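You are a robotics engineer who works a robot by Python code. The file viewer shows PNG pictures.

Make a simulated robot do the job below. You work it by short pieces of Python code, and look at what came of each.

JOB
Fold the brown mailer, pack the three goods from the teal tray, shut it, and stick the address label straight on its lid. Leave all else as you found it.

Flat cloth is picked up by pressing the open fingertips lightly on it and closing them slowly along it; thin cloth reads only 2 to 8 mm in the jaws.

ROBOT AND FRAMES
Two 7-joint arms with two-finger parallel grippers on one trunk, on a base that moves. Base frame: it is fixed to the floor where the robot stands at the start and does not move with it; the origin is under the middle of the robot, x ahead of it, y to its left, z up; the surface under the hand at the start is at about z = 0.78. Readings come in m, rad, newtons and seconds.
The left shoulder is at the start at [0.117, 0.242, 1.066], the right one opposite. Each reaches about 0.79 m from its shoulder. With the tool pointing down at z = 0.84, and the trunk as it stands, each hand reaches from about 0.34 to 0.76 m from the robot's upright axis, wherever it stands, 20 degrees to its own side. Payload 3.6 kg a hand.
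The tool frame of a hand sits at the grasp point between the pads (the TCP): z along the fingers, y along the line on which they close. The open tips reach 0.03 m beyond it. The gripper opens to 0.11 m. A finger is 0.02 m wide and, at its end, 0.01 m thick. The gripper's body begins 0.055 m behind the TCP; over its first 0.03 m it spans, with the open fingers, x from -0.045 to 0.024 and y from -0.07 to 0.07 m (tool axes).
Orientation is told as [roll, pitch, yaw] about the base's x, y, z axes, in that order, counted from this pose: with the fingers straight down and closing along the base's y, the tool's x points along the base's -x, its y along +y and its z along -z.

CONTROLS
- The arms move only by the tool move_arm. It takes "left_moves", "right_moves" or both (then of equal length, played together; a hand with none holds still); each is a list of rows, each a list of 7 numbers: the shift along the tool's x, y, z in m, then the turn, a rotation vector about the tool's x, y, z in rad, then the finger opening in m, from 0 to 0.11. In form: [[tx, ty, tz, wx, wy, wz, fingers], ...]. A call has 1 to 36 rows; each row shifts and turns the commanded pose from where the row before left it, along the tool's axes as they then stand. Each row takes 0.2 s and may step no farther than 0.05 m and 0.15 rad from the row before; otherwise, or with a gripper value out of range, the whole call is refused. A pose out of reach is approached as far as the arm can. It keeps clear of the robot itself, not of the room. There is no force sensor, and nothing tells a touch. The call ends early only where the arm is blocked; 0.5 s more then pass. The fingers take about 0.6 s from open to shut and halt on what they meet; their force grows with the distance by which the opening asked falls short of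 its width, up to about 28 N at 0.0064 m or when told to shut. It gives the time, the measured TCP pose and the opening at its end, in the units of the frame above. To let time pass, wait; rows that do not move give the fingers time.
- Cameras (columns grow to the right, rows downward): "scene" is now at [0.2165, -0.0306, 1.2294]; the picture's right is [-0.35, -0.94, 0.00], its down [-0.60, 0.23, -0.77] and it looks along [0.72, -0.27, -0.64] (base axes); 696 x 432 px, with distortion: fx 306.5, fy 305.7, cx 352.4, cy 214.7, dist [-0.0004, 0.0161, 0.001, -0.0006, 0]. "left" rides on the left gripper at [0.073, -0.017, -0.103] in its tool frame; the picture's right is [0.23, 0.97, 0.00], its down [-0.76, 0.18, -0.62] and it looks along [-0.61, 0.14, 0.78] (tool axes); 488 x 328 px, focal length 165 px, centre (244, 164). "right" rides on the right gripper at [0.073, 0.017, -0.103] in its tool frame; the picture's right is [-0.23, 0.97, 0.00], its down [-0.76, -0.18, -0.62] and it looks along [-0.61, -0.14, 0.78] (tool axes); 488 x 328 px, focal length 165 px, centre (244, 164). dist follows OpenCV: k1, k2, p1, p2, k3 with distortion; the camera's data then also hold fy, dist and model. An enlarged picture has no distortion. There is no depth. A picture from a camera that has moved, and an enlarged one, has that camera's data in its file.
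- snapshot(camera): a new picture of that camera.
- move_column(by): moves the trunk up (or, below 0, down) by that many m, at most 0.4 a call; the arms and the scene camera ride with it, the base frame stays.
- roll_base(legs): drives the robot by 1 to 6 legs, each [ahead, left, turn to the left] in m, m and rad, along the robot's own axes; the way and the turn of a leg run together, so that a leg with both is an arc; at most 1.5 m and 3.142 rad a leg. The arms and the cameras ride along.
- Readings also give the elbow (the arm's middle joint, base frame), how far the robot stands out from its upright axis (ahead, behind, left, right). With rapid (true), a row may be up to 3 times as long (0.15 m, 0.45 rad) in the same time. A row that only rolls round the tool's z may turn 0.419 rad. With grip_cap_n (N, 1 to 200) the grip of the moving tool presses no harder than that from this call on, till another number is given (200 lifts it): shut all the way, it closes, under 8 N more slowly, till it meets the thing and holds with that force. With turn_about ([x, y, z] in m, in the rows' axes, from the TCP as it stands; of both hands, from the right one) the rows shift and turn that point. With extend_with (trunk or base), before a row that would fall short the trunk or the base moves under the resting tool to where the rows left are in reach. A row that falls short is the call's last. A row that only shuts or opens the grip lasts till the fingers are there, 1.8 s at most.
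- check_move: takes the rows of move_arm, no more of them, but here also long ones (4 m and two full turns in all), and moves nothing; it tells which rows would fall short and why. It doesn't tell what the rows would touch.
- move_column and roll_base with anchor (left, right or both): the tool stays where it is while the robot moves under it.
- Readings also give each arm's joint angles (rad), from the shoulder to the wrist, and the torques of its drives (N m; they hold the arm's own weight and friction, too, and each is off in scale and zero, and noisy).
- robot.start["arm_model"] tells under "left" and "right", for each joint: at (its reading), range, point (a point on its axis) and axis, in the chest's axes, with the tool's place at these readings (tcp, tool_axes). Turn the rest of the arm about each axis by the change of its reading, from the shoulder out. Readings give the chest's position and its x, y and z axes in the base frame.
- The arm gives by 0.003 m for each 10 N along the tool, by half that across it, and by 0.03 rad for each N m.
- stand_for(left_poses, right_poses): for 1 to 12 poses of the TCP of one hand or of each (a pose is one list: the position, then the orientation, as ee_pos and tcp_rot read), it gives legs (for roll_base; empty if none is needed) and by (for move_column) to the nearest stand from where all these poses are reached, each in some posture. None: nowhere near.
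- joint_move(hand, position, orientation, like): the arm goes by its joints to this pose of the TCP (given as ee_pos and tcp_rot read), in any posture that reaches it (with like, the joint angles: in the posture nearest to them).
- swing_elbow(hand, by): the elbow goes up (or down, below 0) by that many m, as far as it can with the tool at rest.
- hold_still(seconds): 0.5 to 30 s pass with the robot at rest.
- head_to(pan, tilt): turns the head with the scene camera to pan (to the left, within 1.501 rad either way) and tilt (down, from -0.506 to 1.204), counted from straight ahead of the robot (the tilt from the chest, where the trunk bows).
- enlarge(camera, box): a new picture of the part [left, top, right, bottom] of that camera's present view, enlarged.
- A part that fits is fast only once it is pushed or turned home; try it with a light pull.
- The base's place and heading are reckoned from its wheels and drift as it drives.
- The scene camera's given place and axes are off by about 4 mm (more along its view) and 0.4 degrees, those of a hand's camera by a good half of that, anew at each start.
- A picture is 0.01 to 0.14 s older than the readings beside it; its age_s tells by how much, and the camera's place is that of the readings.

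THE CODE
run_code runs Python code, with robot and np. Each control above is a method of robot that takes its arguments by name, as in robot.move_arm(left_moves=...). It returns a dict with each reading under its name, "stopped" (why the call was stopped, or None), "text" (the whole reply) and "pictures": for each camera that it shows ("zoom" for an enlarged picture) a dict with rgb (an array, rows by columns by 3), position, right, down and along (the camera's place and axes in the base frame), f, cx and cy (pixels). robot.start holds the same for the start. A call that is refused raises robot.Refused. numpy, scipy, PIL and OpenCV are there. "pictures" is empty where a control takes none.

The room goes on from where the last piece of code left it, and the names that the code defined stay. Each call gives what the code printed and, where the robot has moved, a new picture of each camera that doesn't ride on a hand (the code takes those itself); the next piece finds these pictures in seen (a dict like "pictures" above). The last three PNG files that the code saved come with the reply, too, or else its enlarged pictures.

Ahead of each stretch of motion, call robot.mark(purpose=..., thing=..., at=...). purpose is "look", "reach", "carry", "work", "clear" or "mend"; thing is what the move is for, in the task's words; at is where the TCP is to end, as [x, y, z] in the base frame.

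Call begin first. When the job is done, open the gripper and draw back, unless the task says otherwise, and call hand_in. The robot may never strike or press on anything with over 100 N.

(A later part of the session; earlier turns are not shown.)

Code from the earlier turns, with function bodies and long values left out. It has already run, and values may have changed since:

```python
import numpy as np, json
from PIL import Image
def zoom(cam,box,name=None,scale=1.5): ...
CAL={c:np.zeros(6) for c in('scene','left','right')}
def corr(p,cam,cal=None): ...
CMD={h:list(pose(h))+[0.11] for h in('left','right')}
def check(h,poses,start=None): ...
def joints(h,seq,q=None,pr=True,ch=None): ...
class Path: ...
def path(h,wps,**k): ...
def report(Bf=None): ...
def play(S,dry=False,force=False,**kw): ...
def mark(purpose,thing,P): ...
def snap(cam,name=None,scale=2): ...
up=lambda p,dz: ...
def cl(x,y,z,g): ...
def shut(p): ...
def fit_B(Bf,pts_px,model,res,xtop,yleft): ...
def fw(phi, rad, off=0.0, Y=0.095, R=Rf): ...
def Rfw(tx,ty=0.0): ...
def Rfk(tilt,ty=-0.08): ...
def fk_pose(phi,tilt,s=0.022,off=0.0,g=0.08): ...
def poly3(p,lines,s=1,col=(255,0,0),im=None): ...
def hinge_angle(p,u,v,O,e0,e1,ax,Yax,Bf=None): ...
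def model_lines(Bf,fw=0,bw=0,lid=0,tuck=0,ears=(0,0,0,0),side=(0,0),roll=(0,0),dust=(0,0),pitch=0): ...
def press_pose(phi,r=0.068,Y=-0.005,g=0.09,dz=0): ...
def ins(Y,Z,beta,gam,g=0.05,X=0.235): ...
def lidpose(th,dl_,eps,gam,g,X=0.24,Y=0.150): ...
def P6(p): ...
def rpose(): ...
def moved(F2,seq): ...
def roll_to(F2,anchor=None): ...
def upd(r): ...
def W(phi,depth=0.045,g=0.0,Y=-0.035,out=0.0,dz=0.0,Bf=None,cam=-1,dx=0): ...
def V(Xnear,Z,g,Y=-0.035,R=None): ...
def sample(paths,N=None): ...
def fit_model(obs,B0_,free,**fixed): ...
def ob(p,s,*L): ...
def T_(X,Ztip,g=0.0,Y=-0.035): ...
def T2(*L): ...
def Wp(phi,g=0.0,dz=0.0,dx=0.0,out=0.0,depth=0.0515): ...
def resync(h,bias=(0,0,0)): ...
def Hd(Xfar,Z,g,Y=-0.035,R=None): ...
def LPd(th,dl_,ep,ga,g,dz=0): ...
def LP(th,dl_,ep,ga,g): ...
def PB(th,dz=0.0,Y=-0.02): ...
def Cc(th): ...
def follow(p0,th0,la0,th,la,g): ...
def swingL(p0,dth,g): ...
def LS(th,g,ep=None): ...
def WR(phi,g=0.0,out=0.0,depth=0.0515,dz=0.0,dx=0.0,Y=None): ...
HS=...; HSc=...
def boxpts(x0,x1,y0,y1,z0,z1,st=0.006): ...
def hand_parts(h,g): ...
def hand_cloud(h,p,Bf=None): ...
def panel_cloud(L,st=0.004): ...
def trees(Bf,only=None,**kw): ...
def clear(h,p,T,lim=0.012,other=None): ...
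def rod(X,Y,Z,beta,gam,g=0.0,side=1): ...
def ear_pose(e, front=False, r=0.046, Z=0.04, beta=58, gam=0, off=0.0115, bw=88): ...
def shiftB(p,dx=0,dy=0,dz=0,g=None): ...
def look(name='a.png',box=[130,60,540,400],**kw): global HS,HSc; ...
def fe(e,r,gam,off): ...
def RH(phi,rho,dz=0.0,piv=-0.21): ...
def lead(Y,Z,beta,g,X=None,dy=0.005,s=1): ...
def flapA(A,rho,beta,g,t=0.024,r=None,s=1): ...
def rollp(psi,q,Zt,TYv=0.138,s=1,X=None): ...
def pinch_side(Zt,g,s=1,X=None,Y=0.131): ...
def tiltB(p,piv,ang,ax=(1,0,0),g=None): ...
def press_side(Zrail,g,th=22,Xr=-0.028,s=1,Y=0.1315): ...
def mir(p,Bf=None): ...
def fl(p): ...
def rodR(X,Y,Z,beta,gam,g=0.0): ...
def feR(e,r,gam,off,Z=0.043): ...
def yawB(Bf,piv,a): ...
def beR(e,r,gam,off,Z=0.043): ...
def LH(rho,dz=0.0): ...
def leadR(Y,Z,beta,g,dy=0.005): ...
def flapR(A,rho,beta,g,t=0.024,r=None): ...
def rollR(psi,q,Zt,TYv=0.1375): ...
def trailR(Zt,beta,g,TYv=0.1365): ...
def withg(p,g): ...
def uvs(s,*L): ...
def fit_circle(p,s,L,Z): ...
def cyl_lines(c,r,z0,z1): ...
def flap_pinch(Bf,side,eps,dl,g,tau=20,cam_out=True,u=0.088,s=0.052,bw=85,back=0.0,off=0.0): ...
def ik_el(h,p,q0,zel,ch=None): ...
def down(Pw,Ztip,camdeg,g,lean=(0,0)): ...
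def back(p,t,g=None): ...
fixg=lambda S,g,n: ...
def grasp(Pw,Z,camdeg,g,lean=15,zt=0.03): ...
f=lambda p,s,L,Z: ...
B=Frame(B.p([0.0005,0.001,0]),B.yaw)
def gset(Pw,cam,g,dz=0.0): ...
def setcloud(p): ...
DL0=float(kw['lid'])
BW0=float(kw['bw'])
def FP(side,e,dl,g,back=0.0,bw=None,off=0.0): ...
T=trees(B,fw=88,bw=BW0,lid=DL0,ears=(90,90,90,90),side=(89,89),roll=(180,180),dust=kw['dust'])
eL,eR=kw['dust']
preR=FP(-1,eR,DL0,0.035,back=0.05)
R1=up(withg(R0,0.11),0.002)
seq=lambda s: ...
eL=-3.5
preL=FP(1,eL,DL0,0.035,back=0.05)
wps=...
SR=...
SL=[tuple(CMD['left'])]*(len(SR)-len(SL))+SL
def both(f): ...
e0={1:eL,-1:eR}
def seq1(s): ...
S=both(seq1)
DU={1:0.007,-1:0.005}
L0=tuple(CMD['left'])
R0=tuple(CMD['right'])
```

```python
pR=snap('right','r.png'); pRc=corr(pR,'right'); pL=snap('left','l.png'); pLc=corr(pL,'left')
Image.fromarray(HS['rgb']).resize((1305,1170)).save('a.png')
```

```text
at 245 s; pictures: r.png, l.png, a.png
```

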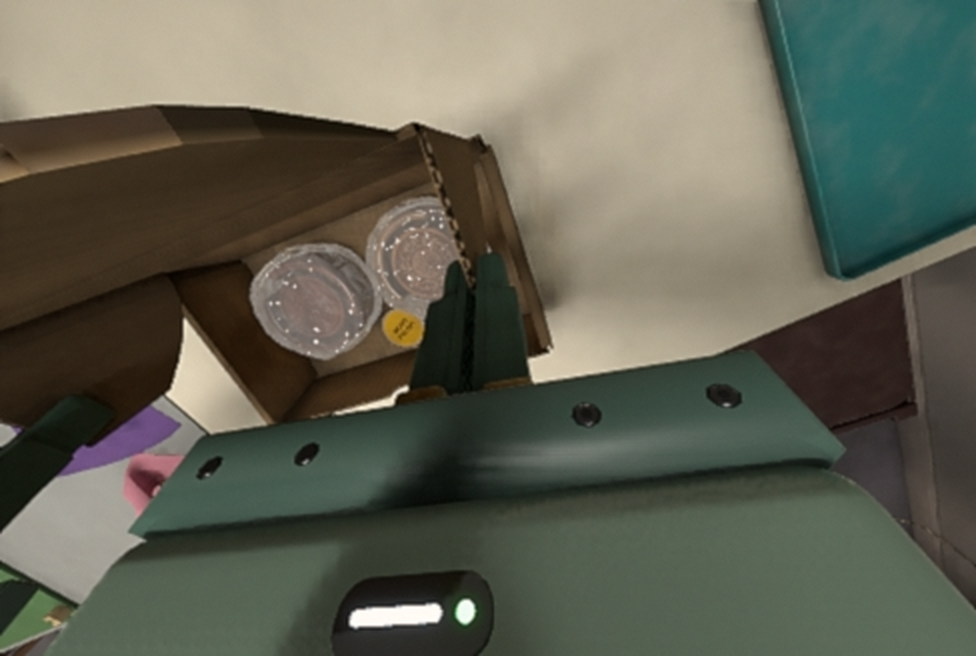

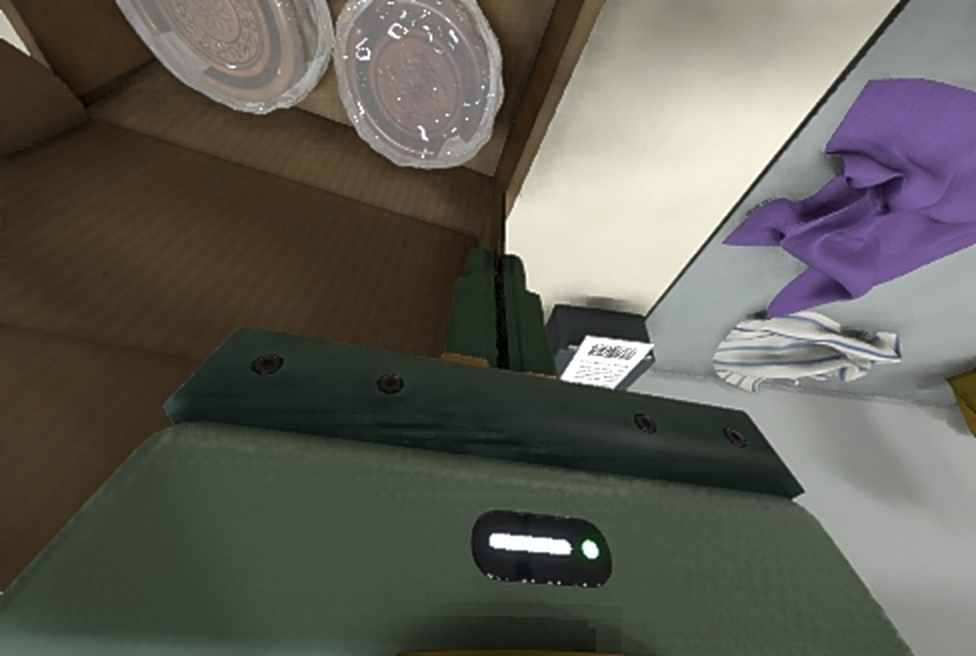

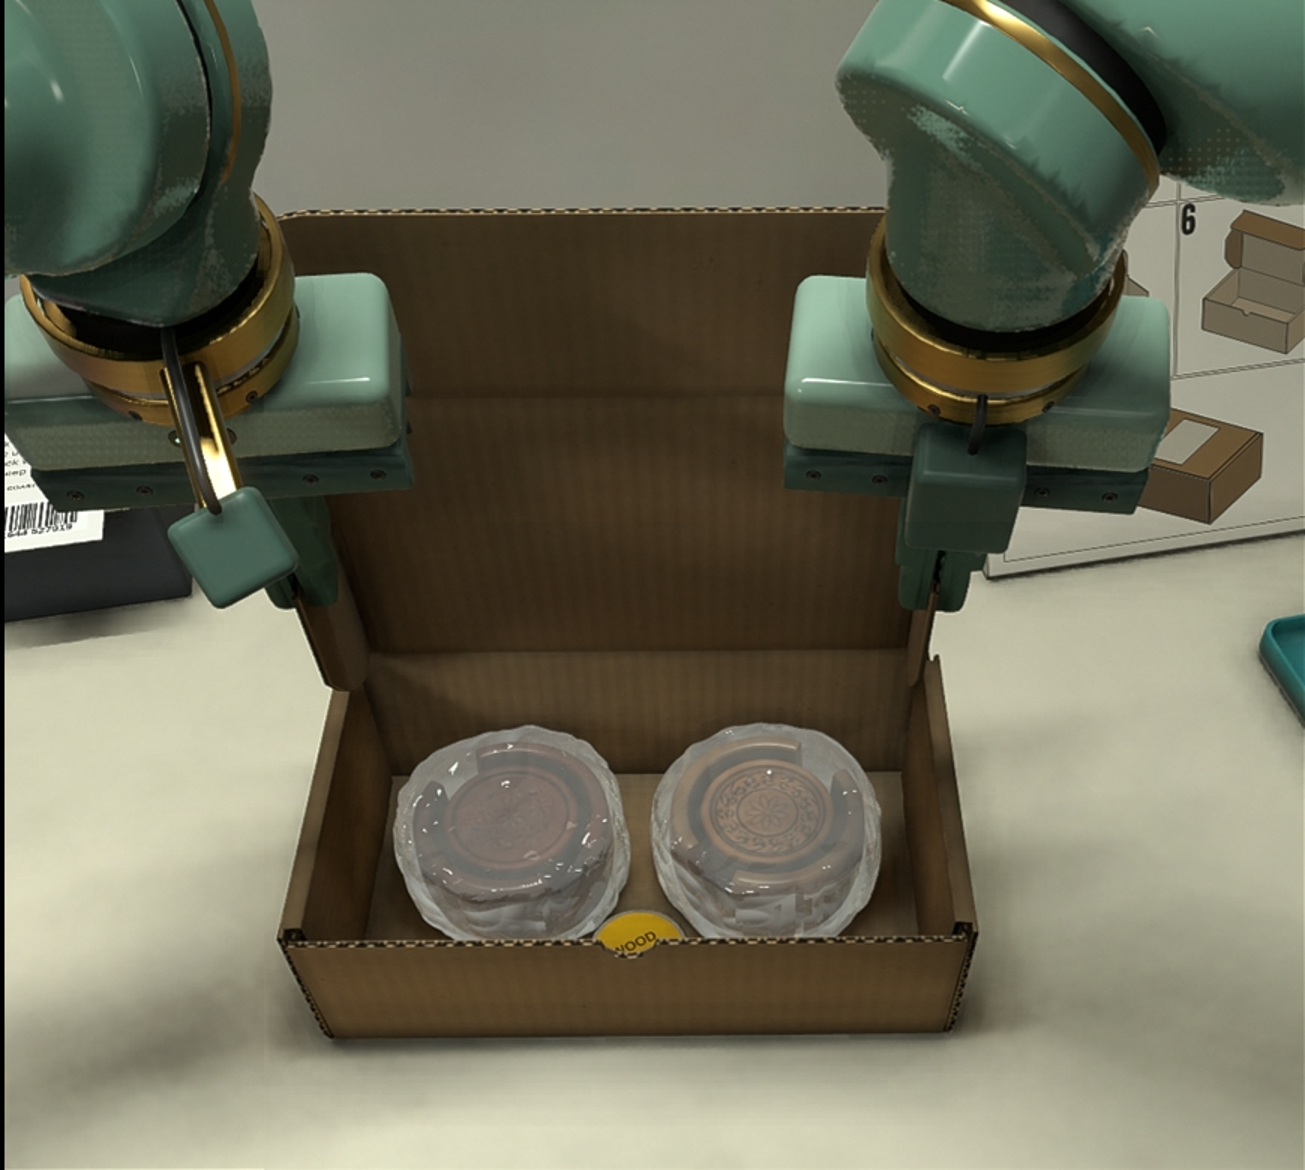

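```python
O=ob(HSc,1.5,('fw',0,331,1035),('fw',3,946,1029),('fw',1,287,943),('fw',2,968,936),('lid',0,368,653),('lid',3,912,650),('tuck',3,300,212))+ob(pRc,2,('lid',2,417,126),('bw',2,480,139),('lid',0,165,272),('fw',2,545,354))
Bn,kw=fit_model(O,B,{'fw':88,'bw':85,'lid':8,'tuck':0})
Image.fromarray(poly3(HSc,model_lines(Bn,**kw,dust=(96,96),side=(89,89),roll=(180,180)).values(),1.5)).save('a.png')
Image.fromarray(poly3(pRc,model_lines(Bn,**kw,dust=(96,96),side=(89,89),roll=(180,180)).values(),2)).save('r.png')
print('tuck crease',f(HSc,1.5,[(420,398),(780,396)],0.226))
report(Bn)
```

```text
shift mm/deg [ 7.1 -0.6  0.7] {'fw': np.float64(87.1), 'bw': np.float64(86.9), 'lid': np.float64(6.7), 'tuck': np.float64(-1.2)} res mm [1.4, -0.2, -3.5, 0.5, -0.6, 0.3, -1.5, 1.1, -1.7, 2.4, -0.8, 2.3, -1.9, -0.4, 0.7, -0.3, 1.2, -1.3, 0.8, -2.3, 3.0, -4.8]
tuck crease [[76.3, 73.5], [78.4, -60.2]]
left tcp [ 13.7 118.2 207. ] err mm [-4.   0.1  1.1] mrad [-3. -9.  6.] g 0.0017 q [ 1.47  0.59 -1.22  1.79  1.88 -2.13  1.93] elb [-0.17  0.36  0.33]
right tcp [  15.3 -116.8  203.8] err mm [ 0.5  0.6 -0.1] mrad [ 4.  7. -6.] g 0.0016 q [ 1.96  0.38 -1.87  1.66 -2.08  1.53  0.96] elb [-0.15 -0.37  0.45]
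at 245 s; pictures: a.png, r.png
```

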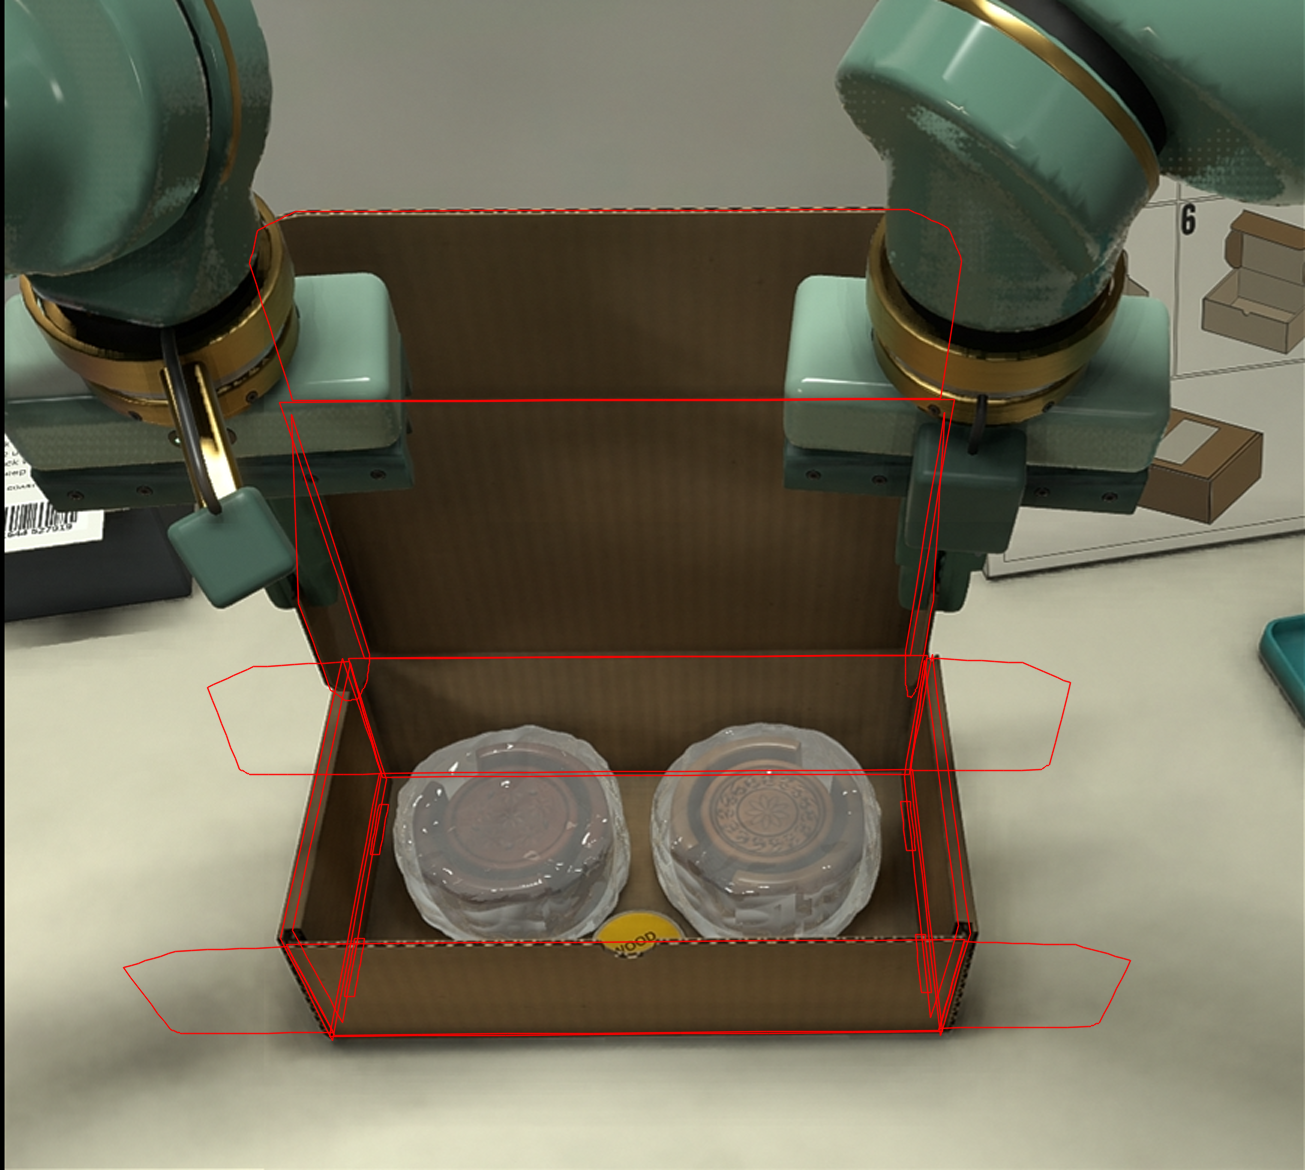

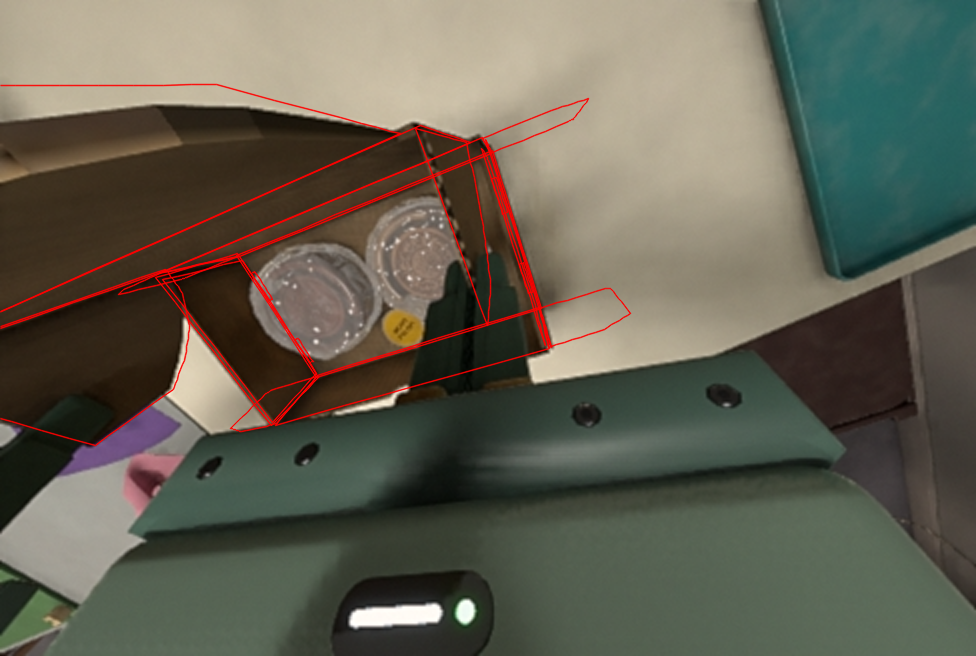

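```python
B=Bn; HG=np.array([0.0805,0,0.083])
Lg=tuple(CMD['left']); Rg=tuple(CMD['right'])
def lidrot(p,a,g=None): return tiltB(p,HG,a,ax=(0,-1,0),g=g)
for h,p in (('left',Lg),('right',Rg)):
    print(h,check(h,[lidrot(p,a) for a in range(4,49,4)])[:200])
    for a in (30,36,42): print('   ',a,np.round(B.inv(lidrot(p,a)[0]+lidrot(p,a)[1][:,2]*0.03),4),clear(h,lidrot(p,a),trees(B,only=['fw','outL','outR','inL','inR'],fw=87,side=(89,89),roll=(180,180)),lim=0.03))
joints('right',[lidrot(Rg,a) for a in range(6,43,6)]);
```

```text
left every row is in reach
    30 [-0.0142  0.1188  0.1367] zmin cam 152 | 
    36 [-0.0193  0.1188  0.1265] zmin cam 126 | 
    42 [-0.0233  0.1188  0.1158] zmin cam 100 | f+-outL 24, f+-inL 23, f--outL 29, f--inL 27
right right hand would fall short: row 10, 11, 12 (row 10: joint 3, 5 at its end (1 is at the shoulder); short by 0.01 m and 0.07 rad; another posture of the arm reaches the last pose; with extend_with the 
    30 [-0.0158 -0.1183  0.1335] zmin body 158 | 
    36 [-0.0205 -0.1183  0.1231] zmin body 138 | 
    42 [-0.0242 -0.1183  0.1124] zmin body 116 | f+-outR 21, f+-inR 20, f--outR 26, f--inR 24
[ 1.99  0.4  -1.93  1.8  -2.19  1.46  1.13] 0.0001 elbow [-0.126 -0.336  0.454]
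[ 2.03  0.4  -2.01  1.91 -2.31  1.4   1.33] 0.0001 elbow [-0.128 -0.336  0.462]
[ 2.07  0.37 -2.11  2.01 -2.46  1.37  1.54] 0.0001 elbow [-0.126 -0.328  0.473]
[ 2.11  0.3  -2.23  2.09 -2.62  1.36  1.76] 0.0001 elbow [-0.121 -0.311  0.484]
[ 2.14  0.2  -2.35  2.14 -2.78  1.39  1.99] 0.0002 elbow [-0.113 -0.283  0.493]
[ 2.25 -0.06 -2.55  2.17 -2.84  1.34  2.38] 0.0076 elbow [-0.107 -0.207  0.52 ]
[ 2.25 -0.23 -2.55  2.18 -2.84  1.44  2.56] 0.0479 elbow [-0.105 -0.154  0.514]
at 245 s; pictures: scene
```

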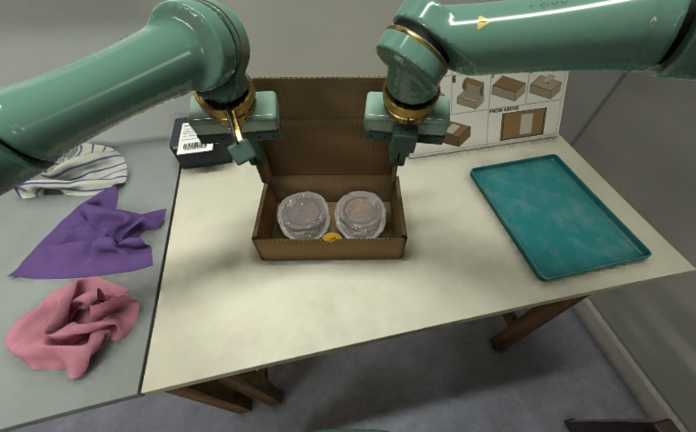

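```python
As=[1.5,6,11,16,21,25.5,29,30]
mark('work','brown mailer: lid',lidrot(Rg,30)[0])
r=play({'left':[lidrot(Lg,a) for a in As],'right':[lidrot(Rg,a) for a in As]}); report(B)
look(box=[190,60,480,320],fw=87,bw=87,lid=36.5,ears=(90,90,90,90),side=(89,89),roll=(180,180),dust=(96,96)); pL=snap('left','l.png'); pR=snap('right','r.png')
```

```text
8 rows, t= 247.2
left tcp [ 94.7 119.1 157.5] err mm [-1.7  0.3 -0.5] mrad [-6. -9.  2.] g 0.0017 q [ 1.15  0.73 -1.31  2.27  1.02 -1.99  2.13] elb [-0.04  0.43  0.26]
right tcp [  47.8 -112.5  154.2] err mm [ 0.2 -1.  -0.6] mrad [ 0. -2.  3.] g 0.0016 q [ 2.03  0.29 -2.24  2.15 -2.87  1.52  1.83] elb [-0.11 -0.31  0.46]
left tcp [-37.  118.  157.5] err mm [-1.7 -0.1 -0.5] mrad [ -4. -10.   2.] g 0.0017 q [ 1.15  0.73 -1.31  2.27  1.02 -1.99  2.13] elb [-0.23  0.39  0.26]
right tcp [ -36.5 -118.3  154.2] err mm [ 0.4 -1.  -0.6] mrad [ 1. -2.  3.] g 0.0016 q [ 2.03  0.29 -2.24  2.15 -2.87  1.52  1.83] elb [-0.15 -0.34  0.46]
at 247 s; pictures: scene, a.png, l.png, r.png
```

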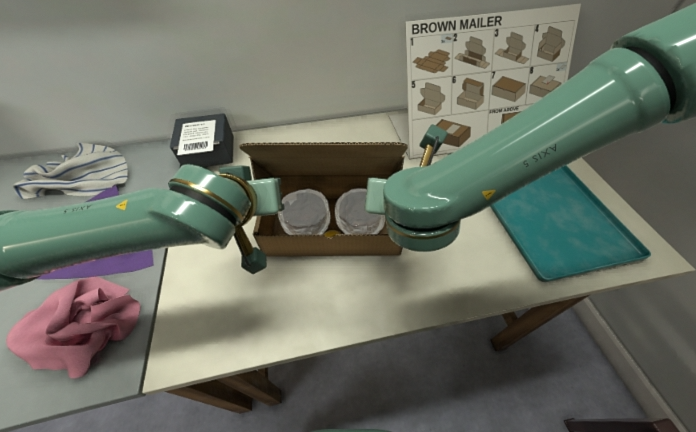

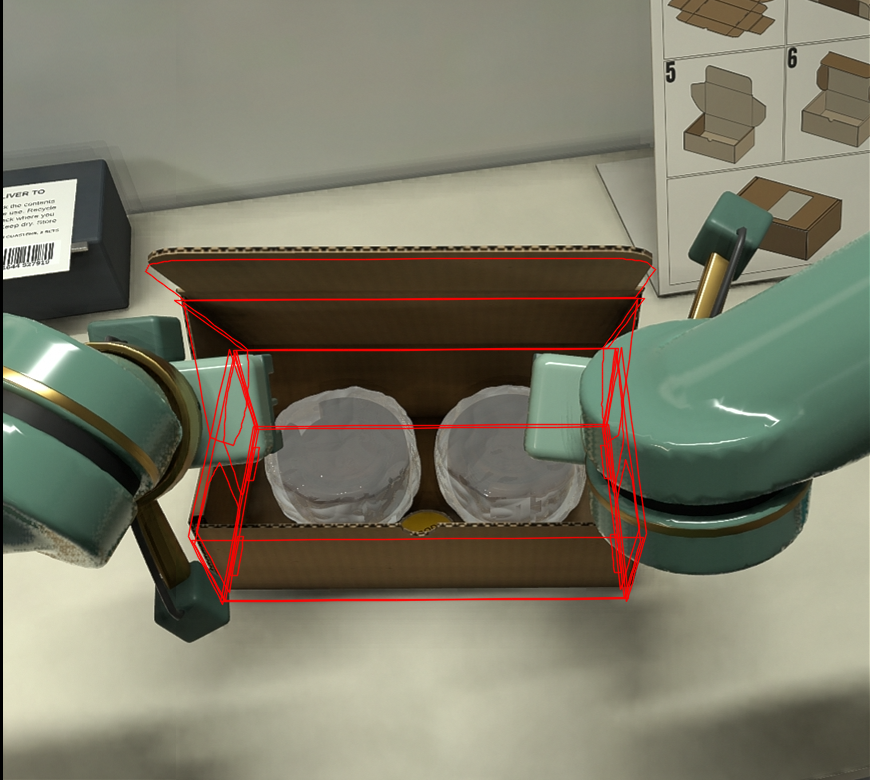

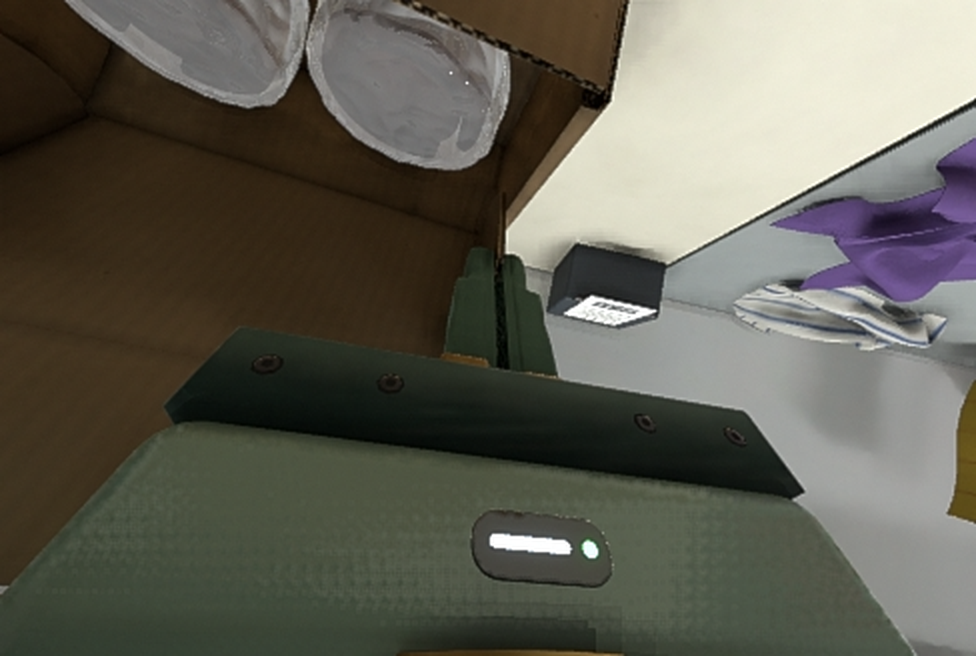

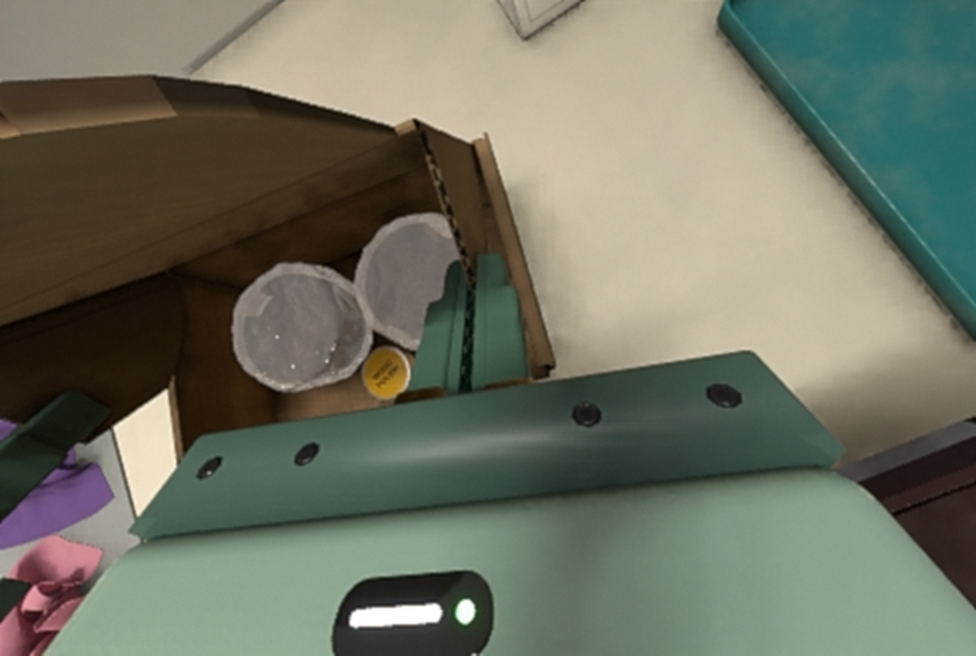

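```python
pRc=corr(pR,'right'); pLc=corr(pL,'left')
O=ob(HSc,1.0,('fw',0,226,588),('fw',1,197,524),('lid',1,176,291),('lid',2,646,291))+ob(pRc,2,('lid',2,417,122),('lid',0,170,273),('fw',2,548,376))+ob(pLc,2,('fw',1,603,93),('lid',3,88,113))
Bn,kw=fit_model(O,B,{'fw':87,'bw':91,'lid':32})
Image.fromarray(poly3(HSc,model_lines(Bn,**kw,ears=(90,)*4,dust=(96,96),side=(89,89),roll=(180,180)).values(),1.0)).save('a.png')
Image.fromarray(poly3(pRc,model_lines(Bn,**kw,ears=(90,)*4,dust=(96,96),side=(89,89),roll=(180,180)).values(),2)).save('r.png')
print('hinge by hands',Bn.inv(B.p(HG)))
```

```text
shift mm/deg [ 8.7 -0.4 -0.2] {'fw': np.float64(88.2), 'bw': np.float64(92.6), 'lid': np.float64(29.6)} res mm [0.1, 0.0, -1.2, 0.4, -0.2, 0.9, -0.8, 0.3, 0.1, -1.0, -4.2, -1.9, 0.9, -2.4, 0.0, -0.7, -0.0, -5.2]
hinge by hands [0.071817   0.00068288 0.083     ]
at 247 s; pictures: a.png, r.png
```

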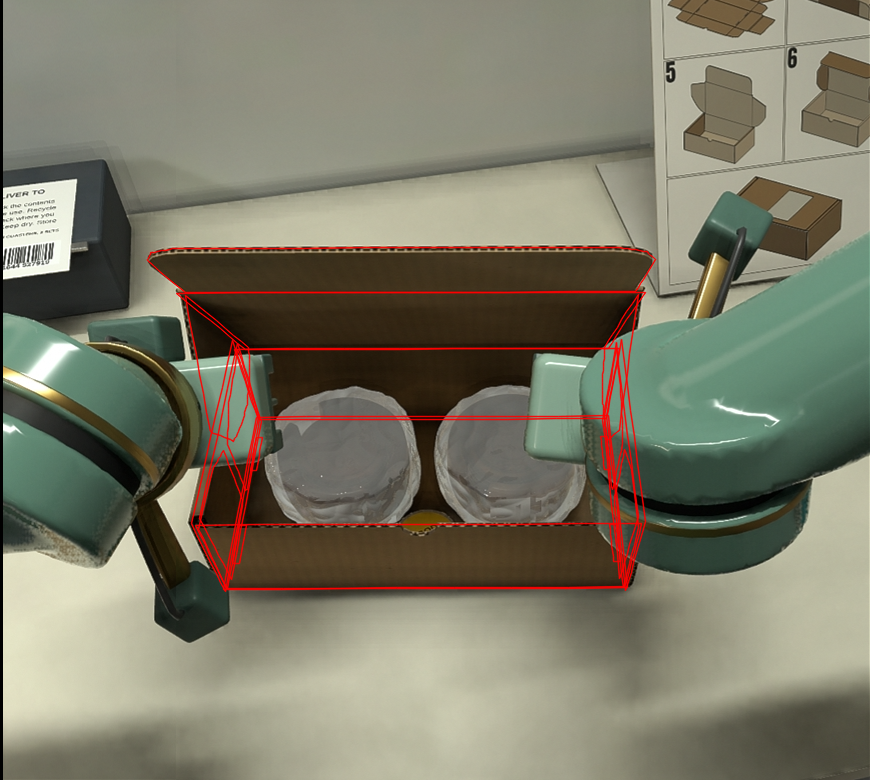

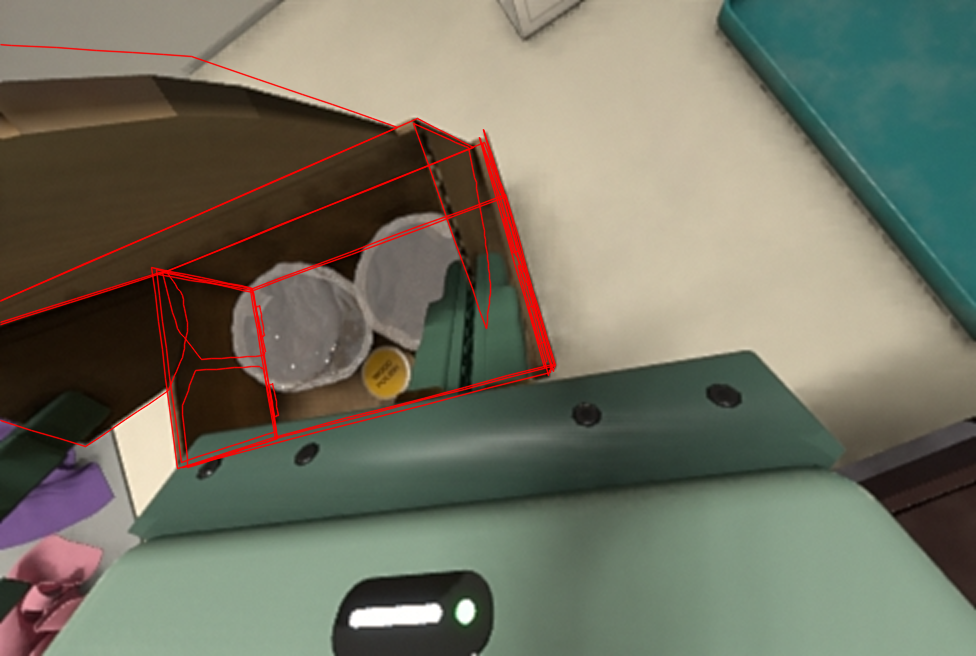

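```python
look('a.png',box=[130,20,560,400])
pl_=snap('left','l.png',2); pr_=snap('right','r.png',2)
report(B)
```

```text
left tcp [-37.  118.  157.5] err mm [-1.7 -0.1 -0.5] mrad [ -4. -10.   2.] g 0.0017 q [ 1.15  0.73 -1.31  2.27  1.02 -1.99  2.13] elb [-0.23  0.39  0.26]
right tcp [ -36.5 -118.3  154.2] err mm [ 0.4 -1.  -0.6] mrad [ 1. -2.  3.] g 0.0016 q [ 2.03  0.29 -2.24  2.15 -2.87  1.52  1.83] elb [-0.15 -0.34  0.46]
at 247 s; pictures: a.png, l.png, r.png
```

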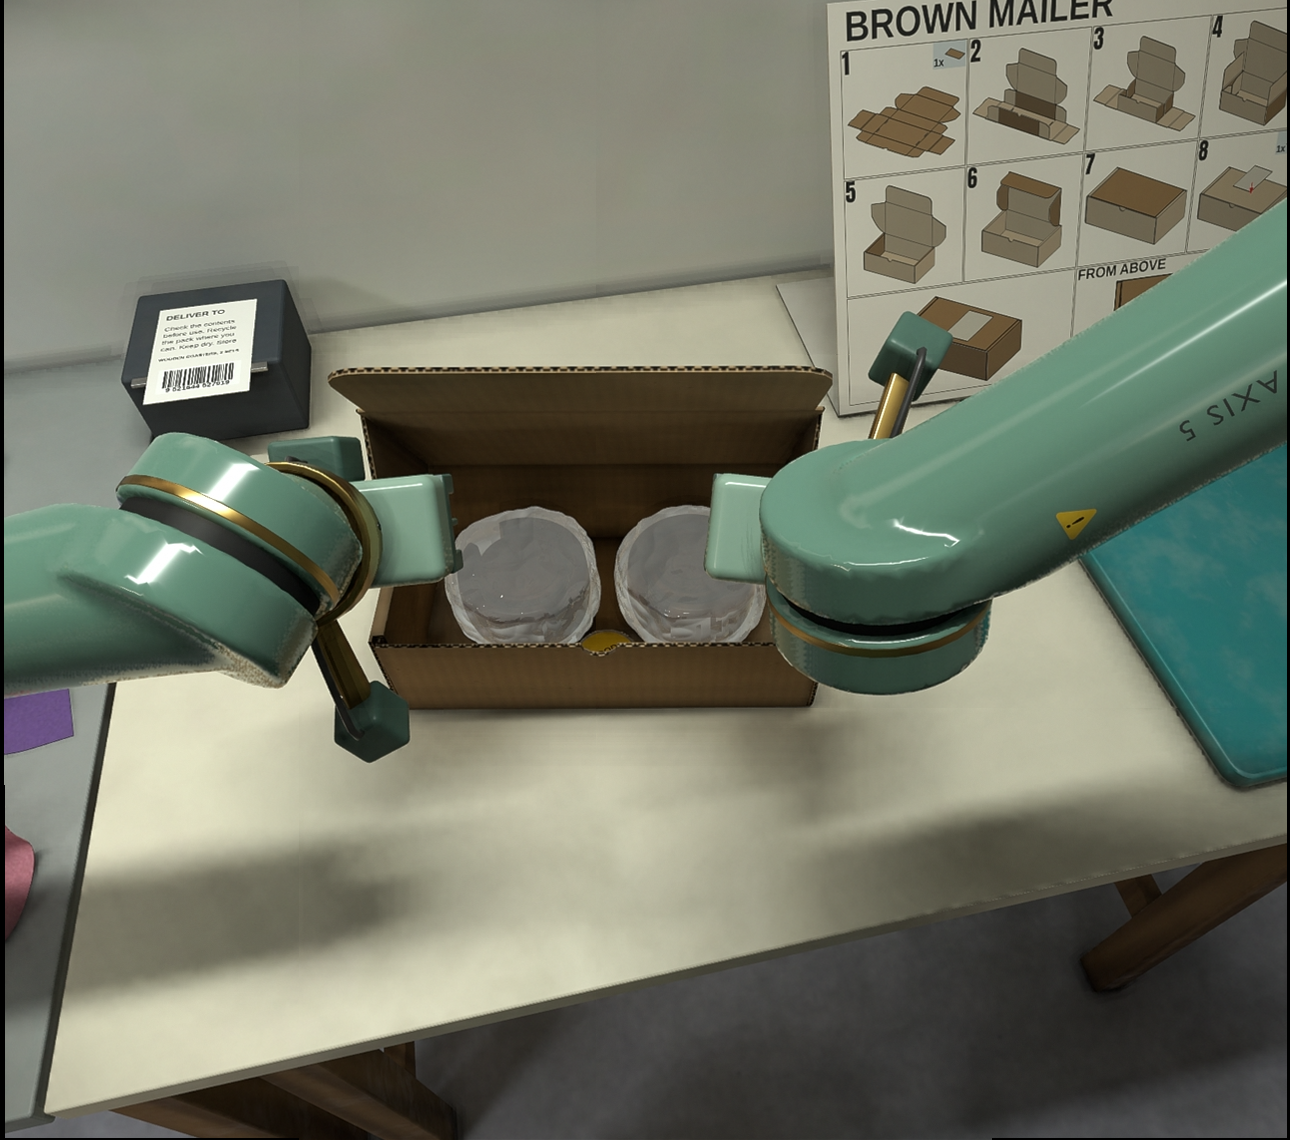

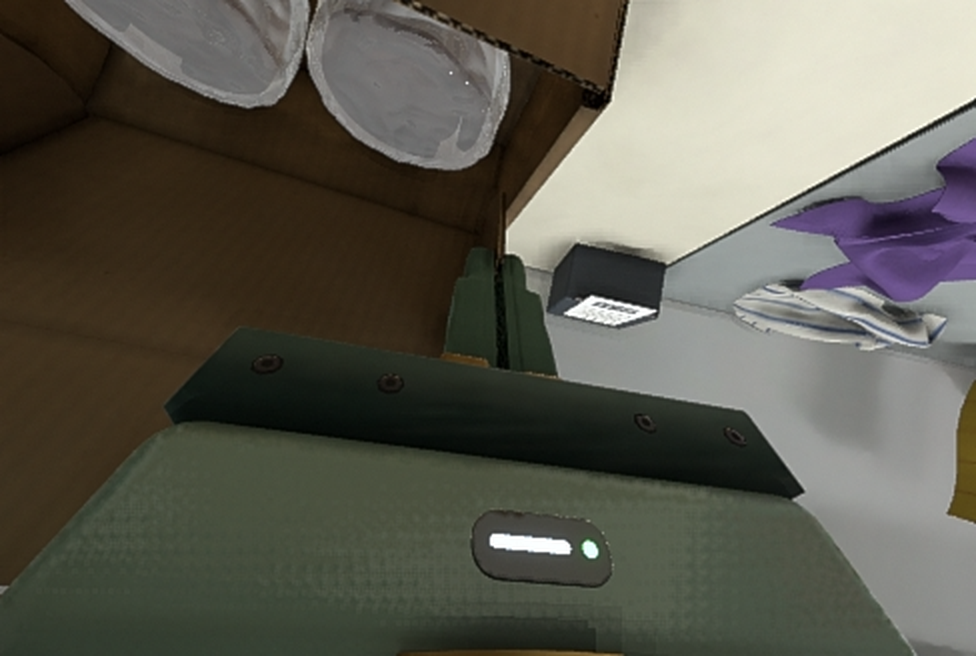

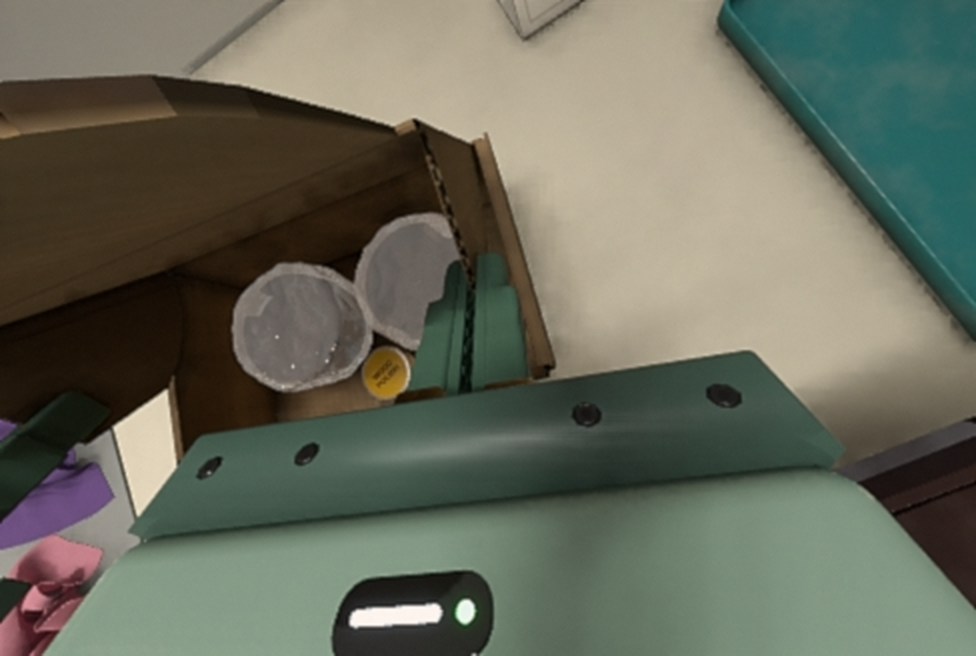

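```python
B=Bn; HG=np.array([0.0718,0,0.083])
KW=dict(fw=88.2,bw=92.6,lid=29.6,tuck=0,ears=(90,90,90,90),side=(90,90),roll=(180,180),dust=(93,93))
look('a.png',box=[180,110,470,290],**KW)
report(B)
print(B.o,B.yaw)
for k,v in model_lines(B,**KW).items():
    if k in('lid','tuck','dL','fw','bw'): print(k,np.round(np.array([B.inv(p) for p in v])*1000).tolist())
```

```text
left tcp [-46.1 118.3 157.5] err mm [-1.7 -0.1 -0.5] mrad [ -4. -10.   2.] g 0.0017 q [ 1.15  0.73 -1.31  2.27  1.02 -1.99  2.13] elb [-0.24  0.39  0.26]
right tcp [ -44.7 -118.1  154.2] err mm [ 0.4 -1.  -0.6] mrad [ 1. -2.  3.] g 0.0016 q [ 2.03  0.29 -2.24  2.15 -2.87  1.52  1.83] elb [-0.16 -0.34  0.46]
[ 0.67163363 -0.31176031  0.7805    ] -0.37990483763897664
fw [[-73.0, 132.0, 2.0], [-76.0, 133.0, 82.0], [-76.0, -133.0, 82.0], [-73.0, -132.0, 2.0], [-73.0, 132.0, 2.0]]
bw [[73.0, 133.0, 1.0], [69.0, 133.0, 82.0], [69.0, -132.0, 82.0], [73.0, -133.0, 1.0], [73.0, 133.0, 1.0]]
lid [[70.0, 125.0, 81.0], [-7.0, 125.0, 203.0], [-7.0, -125.0, 203.0], [70.0, -125.0, 81.0], [70.0, 125.0, 81.0]]
tuck [[-8.0, 120.0, 204.0], [-38.0, 120.0, 251.0], [-44.0, 114.0, 261.0], [-47.0, 100.0, 267.0], [-47.0, -100.0, 267.0], [-44.0, -114.0, 261.0], [-38.0, -120.0, 251.0], [-8.0, -120.0, 204.0], [-8.0, 120.0, 204.0]]
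dL [[69.0, 122.0, 83.0], [50.0, 121.0, 76.0], [23.0, 120.0, 77.0], [-0.0, 119.0, 84.0], [-24.0, 119.0, 97.0], [-50.0, 119.0, 138.0], [-3.0, 122.0, 198.0], [69.0, 122.0, 83.0]]
at 247 s; pictures: a.png
```

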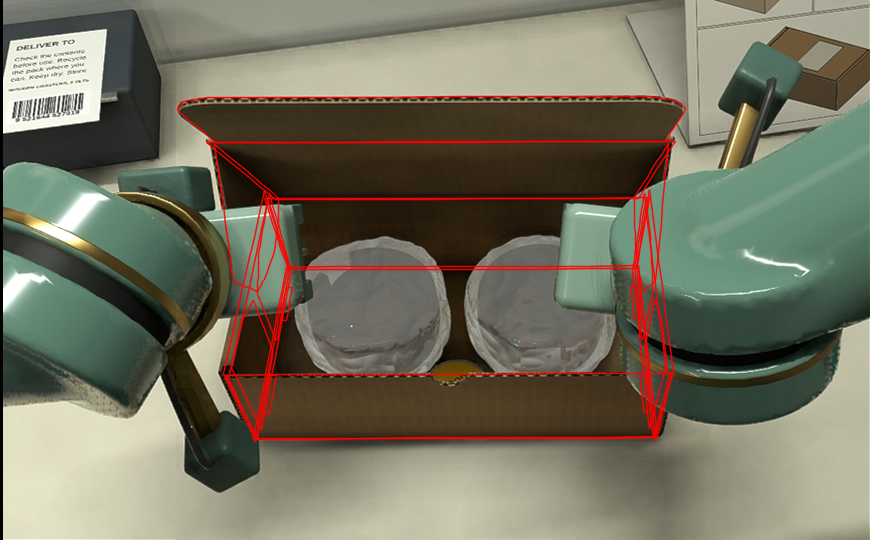

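```python
ZlL=zoom('left',[265,112,345,172],'zl.png',2)
ZlS=zoom('scene',[160,100,250,175],'zs.png',2)
ZtR=zoom('right',[100,110,290,220],'zr.png',2)
print(ZlL['rgb'].shape,ZlS['rgb'].shape,ZtR['rgb'].shape)
```

```text
(328, 488, 3) (434, 696, 3) (328, 488, 3)
at 247 s; pictures: zl.png, zs.png, zr.png
```

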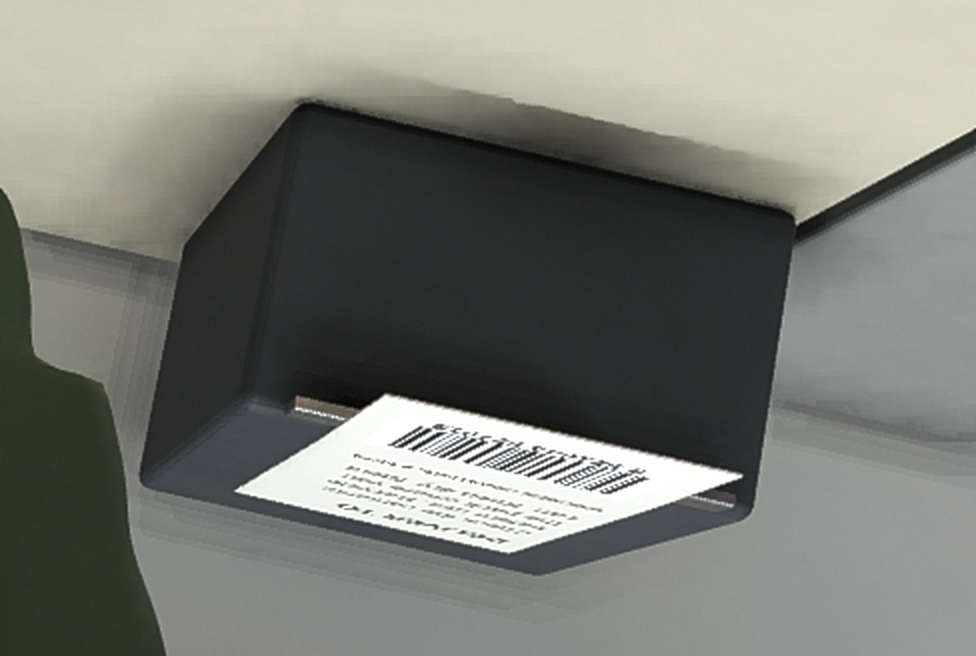

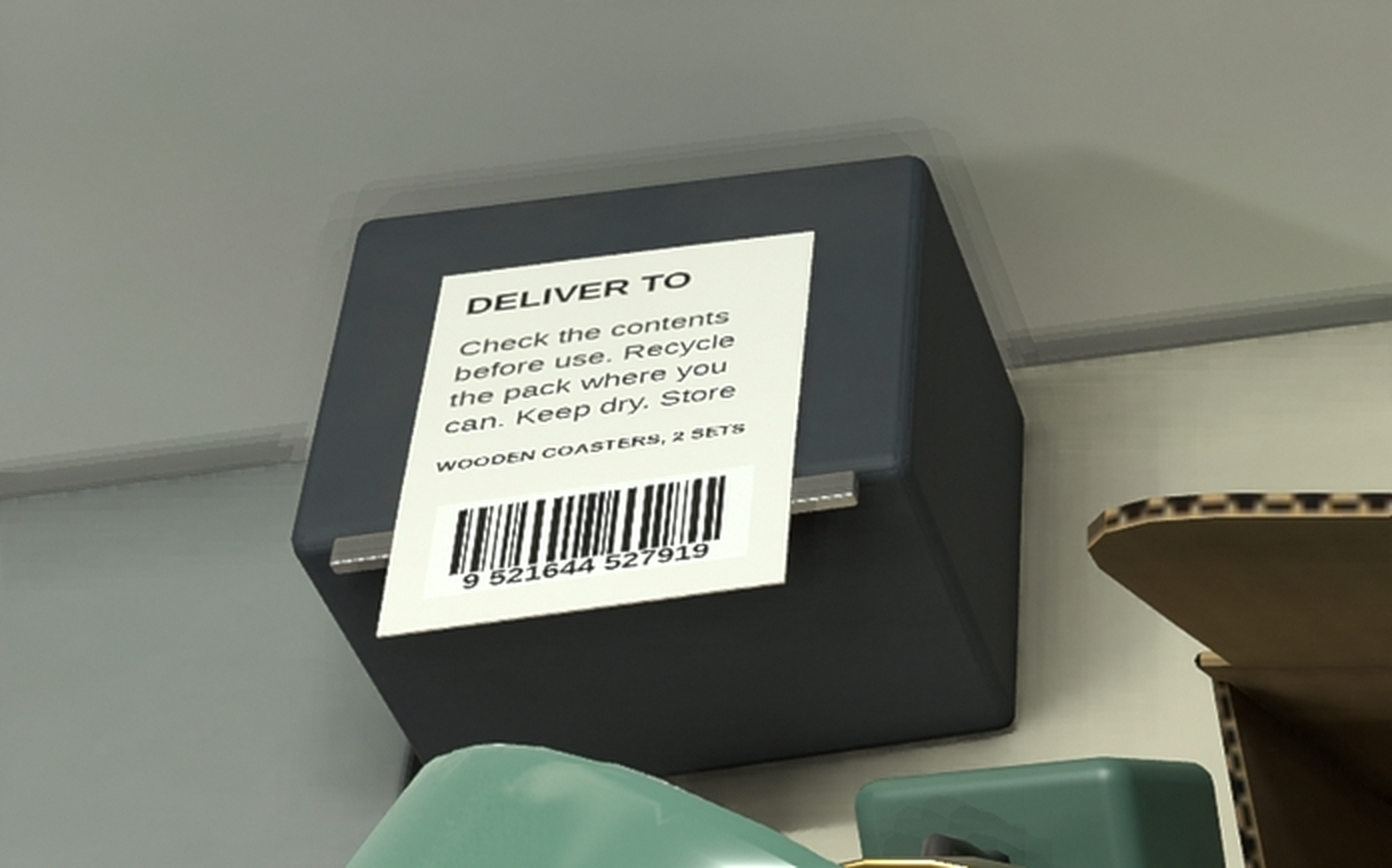

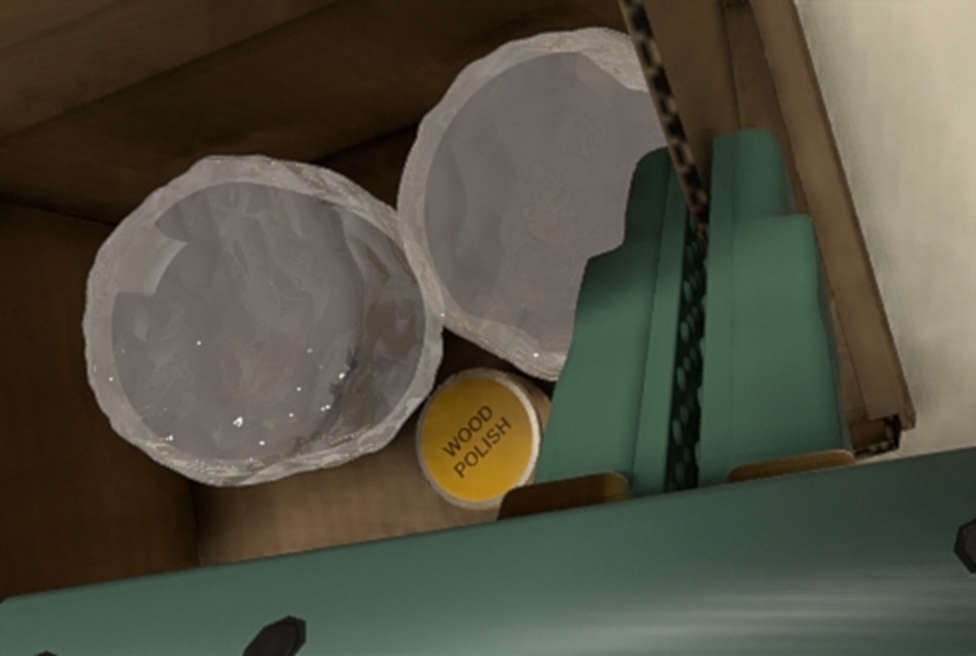

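```python
cl=corr(ZlL,'left'); cs=corr(ZlS,'scene'); cr=corr(ZtR,'right')
LB=[T2((cl,2,*a),(cs,2,*b)) for a,b in [((742,474),(377,637)),((386,394),(785,582)),((234,491),(814,232)),((503,553),(443,276))]]
LBw=[B.p(p) for p in LB]
print([round(np.linalg.norm(LB[i]-LB[(i+1)%4])*1000,1) for i in range(4)])
print('bar ends'); T2((cl,2,736,503),(cs,2,331,564)); T2((cl,2,294,407),(cs,2,858,492))
print('disp bottom front right'); T2((cl,2,303,101),(cs,2,1012,725))
print('top back right'); T2((cl,2,141,481),(cs,2,920,158))
for Z in (0.02,0.025,0.03): fit_circle(cr,2,[(417,435),(470,373),(538,440),(485,508),(435,485),(520,392)],Z)
print(CAL)
```

```text
[142.5 345.4  75.4] [[1.8, 0.0], [1.6, -0.9]]
[157.1 271.   75.9] [[0.9, 0.2], [1.0, -0.3]]
[266.9 293.4  77.3] [[1.2, 0.3], [1.5, -0.2]]
[252.5 366.8  77.4] [[2.7, 0.4], [3.3, -1.1]]
[np.float64(75.8), np.float64(112.1), np.float64(74.8), np.float64(112.1)]
bar ends
[164.1 362.2  74.8] [[0.9, 0.0], [0.8, -0.5]]
[183.7 264.1  75.9] [[-0.3, -0.1], [-0.3, 0.1]]
disp bottom front right
[194.5 258.    2.9] [[0.6, 0.2], [0.6, -0.1]]
top back right
[297.7 279.4  74.2] [[1.0, 0.3], [1.4, -0.1]]
Z 0.02 c [-46.3  -0.5] dia 42.7 res [ 0.2  0.2 -0.1  0.5 -0.6 -0.2]
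Z 0.025 c [-46.7  -3.3] dia 41.8 res [ 0.2  0.2 -0.1  0.5 -0.6 -0.2]
Z 0.03 c [-47.2  -6.2] dia 41.0 res [ 0.2  0.2 -0.1  0.5 -0.6 -0.2]
{'scene': array([ 0.00374877,  0.00063692, -0.00373787, -0.00463498,  0.00308421,
        0.0001303 ]), 'left': array([-0.00323414,  0.00398412, -0.0002782 ,  0.00214139, -0.00197677,
       -0.00350016]), 'right': array([ 0.00274127,  0.00035579,  0.00661805, -0.00295774,  0.00365205,
        0.00125081])}
at 247 s; pictures: none, as the robot has not moved
```

```python
Zt=zoom('scene',[300,205,370,250]); ct=corr(Zt,'scene')
def circ(c,r,Z): return [B.p([c[0]+r*np.cos(t),c[1]+r*np.sin(t),Z]) for t in np.linspace(0,2*np.pi,25)]
M=model_lines(B,**KW)
im=poly3(ct,[M['fw'],circ((-0.0463,-0.0005),0.0213,0.02)],2); Image.fromarray(im).save('a.png')
im=poly3(cr,[M[k] for k in('base','fw','bw','inL','inR','outR','dL')],2); Image.fromarray(im).save('b.png')
```

```text
at 247 s; pictures: a.png, b.png
```

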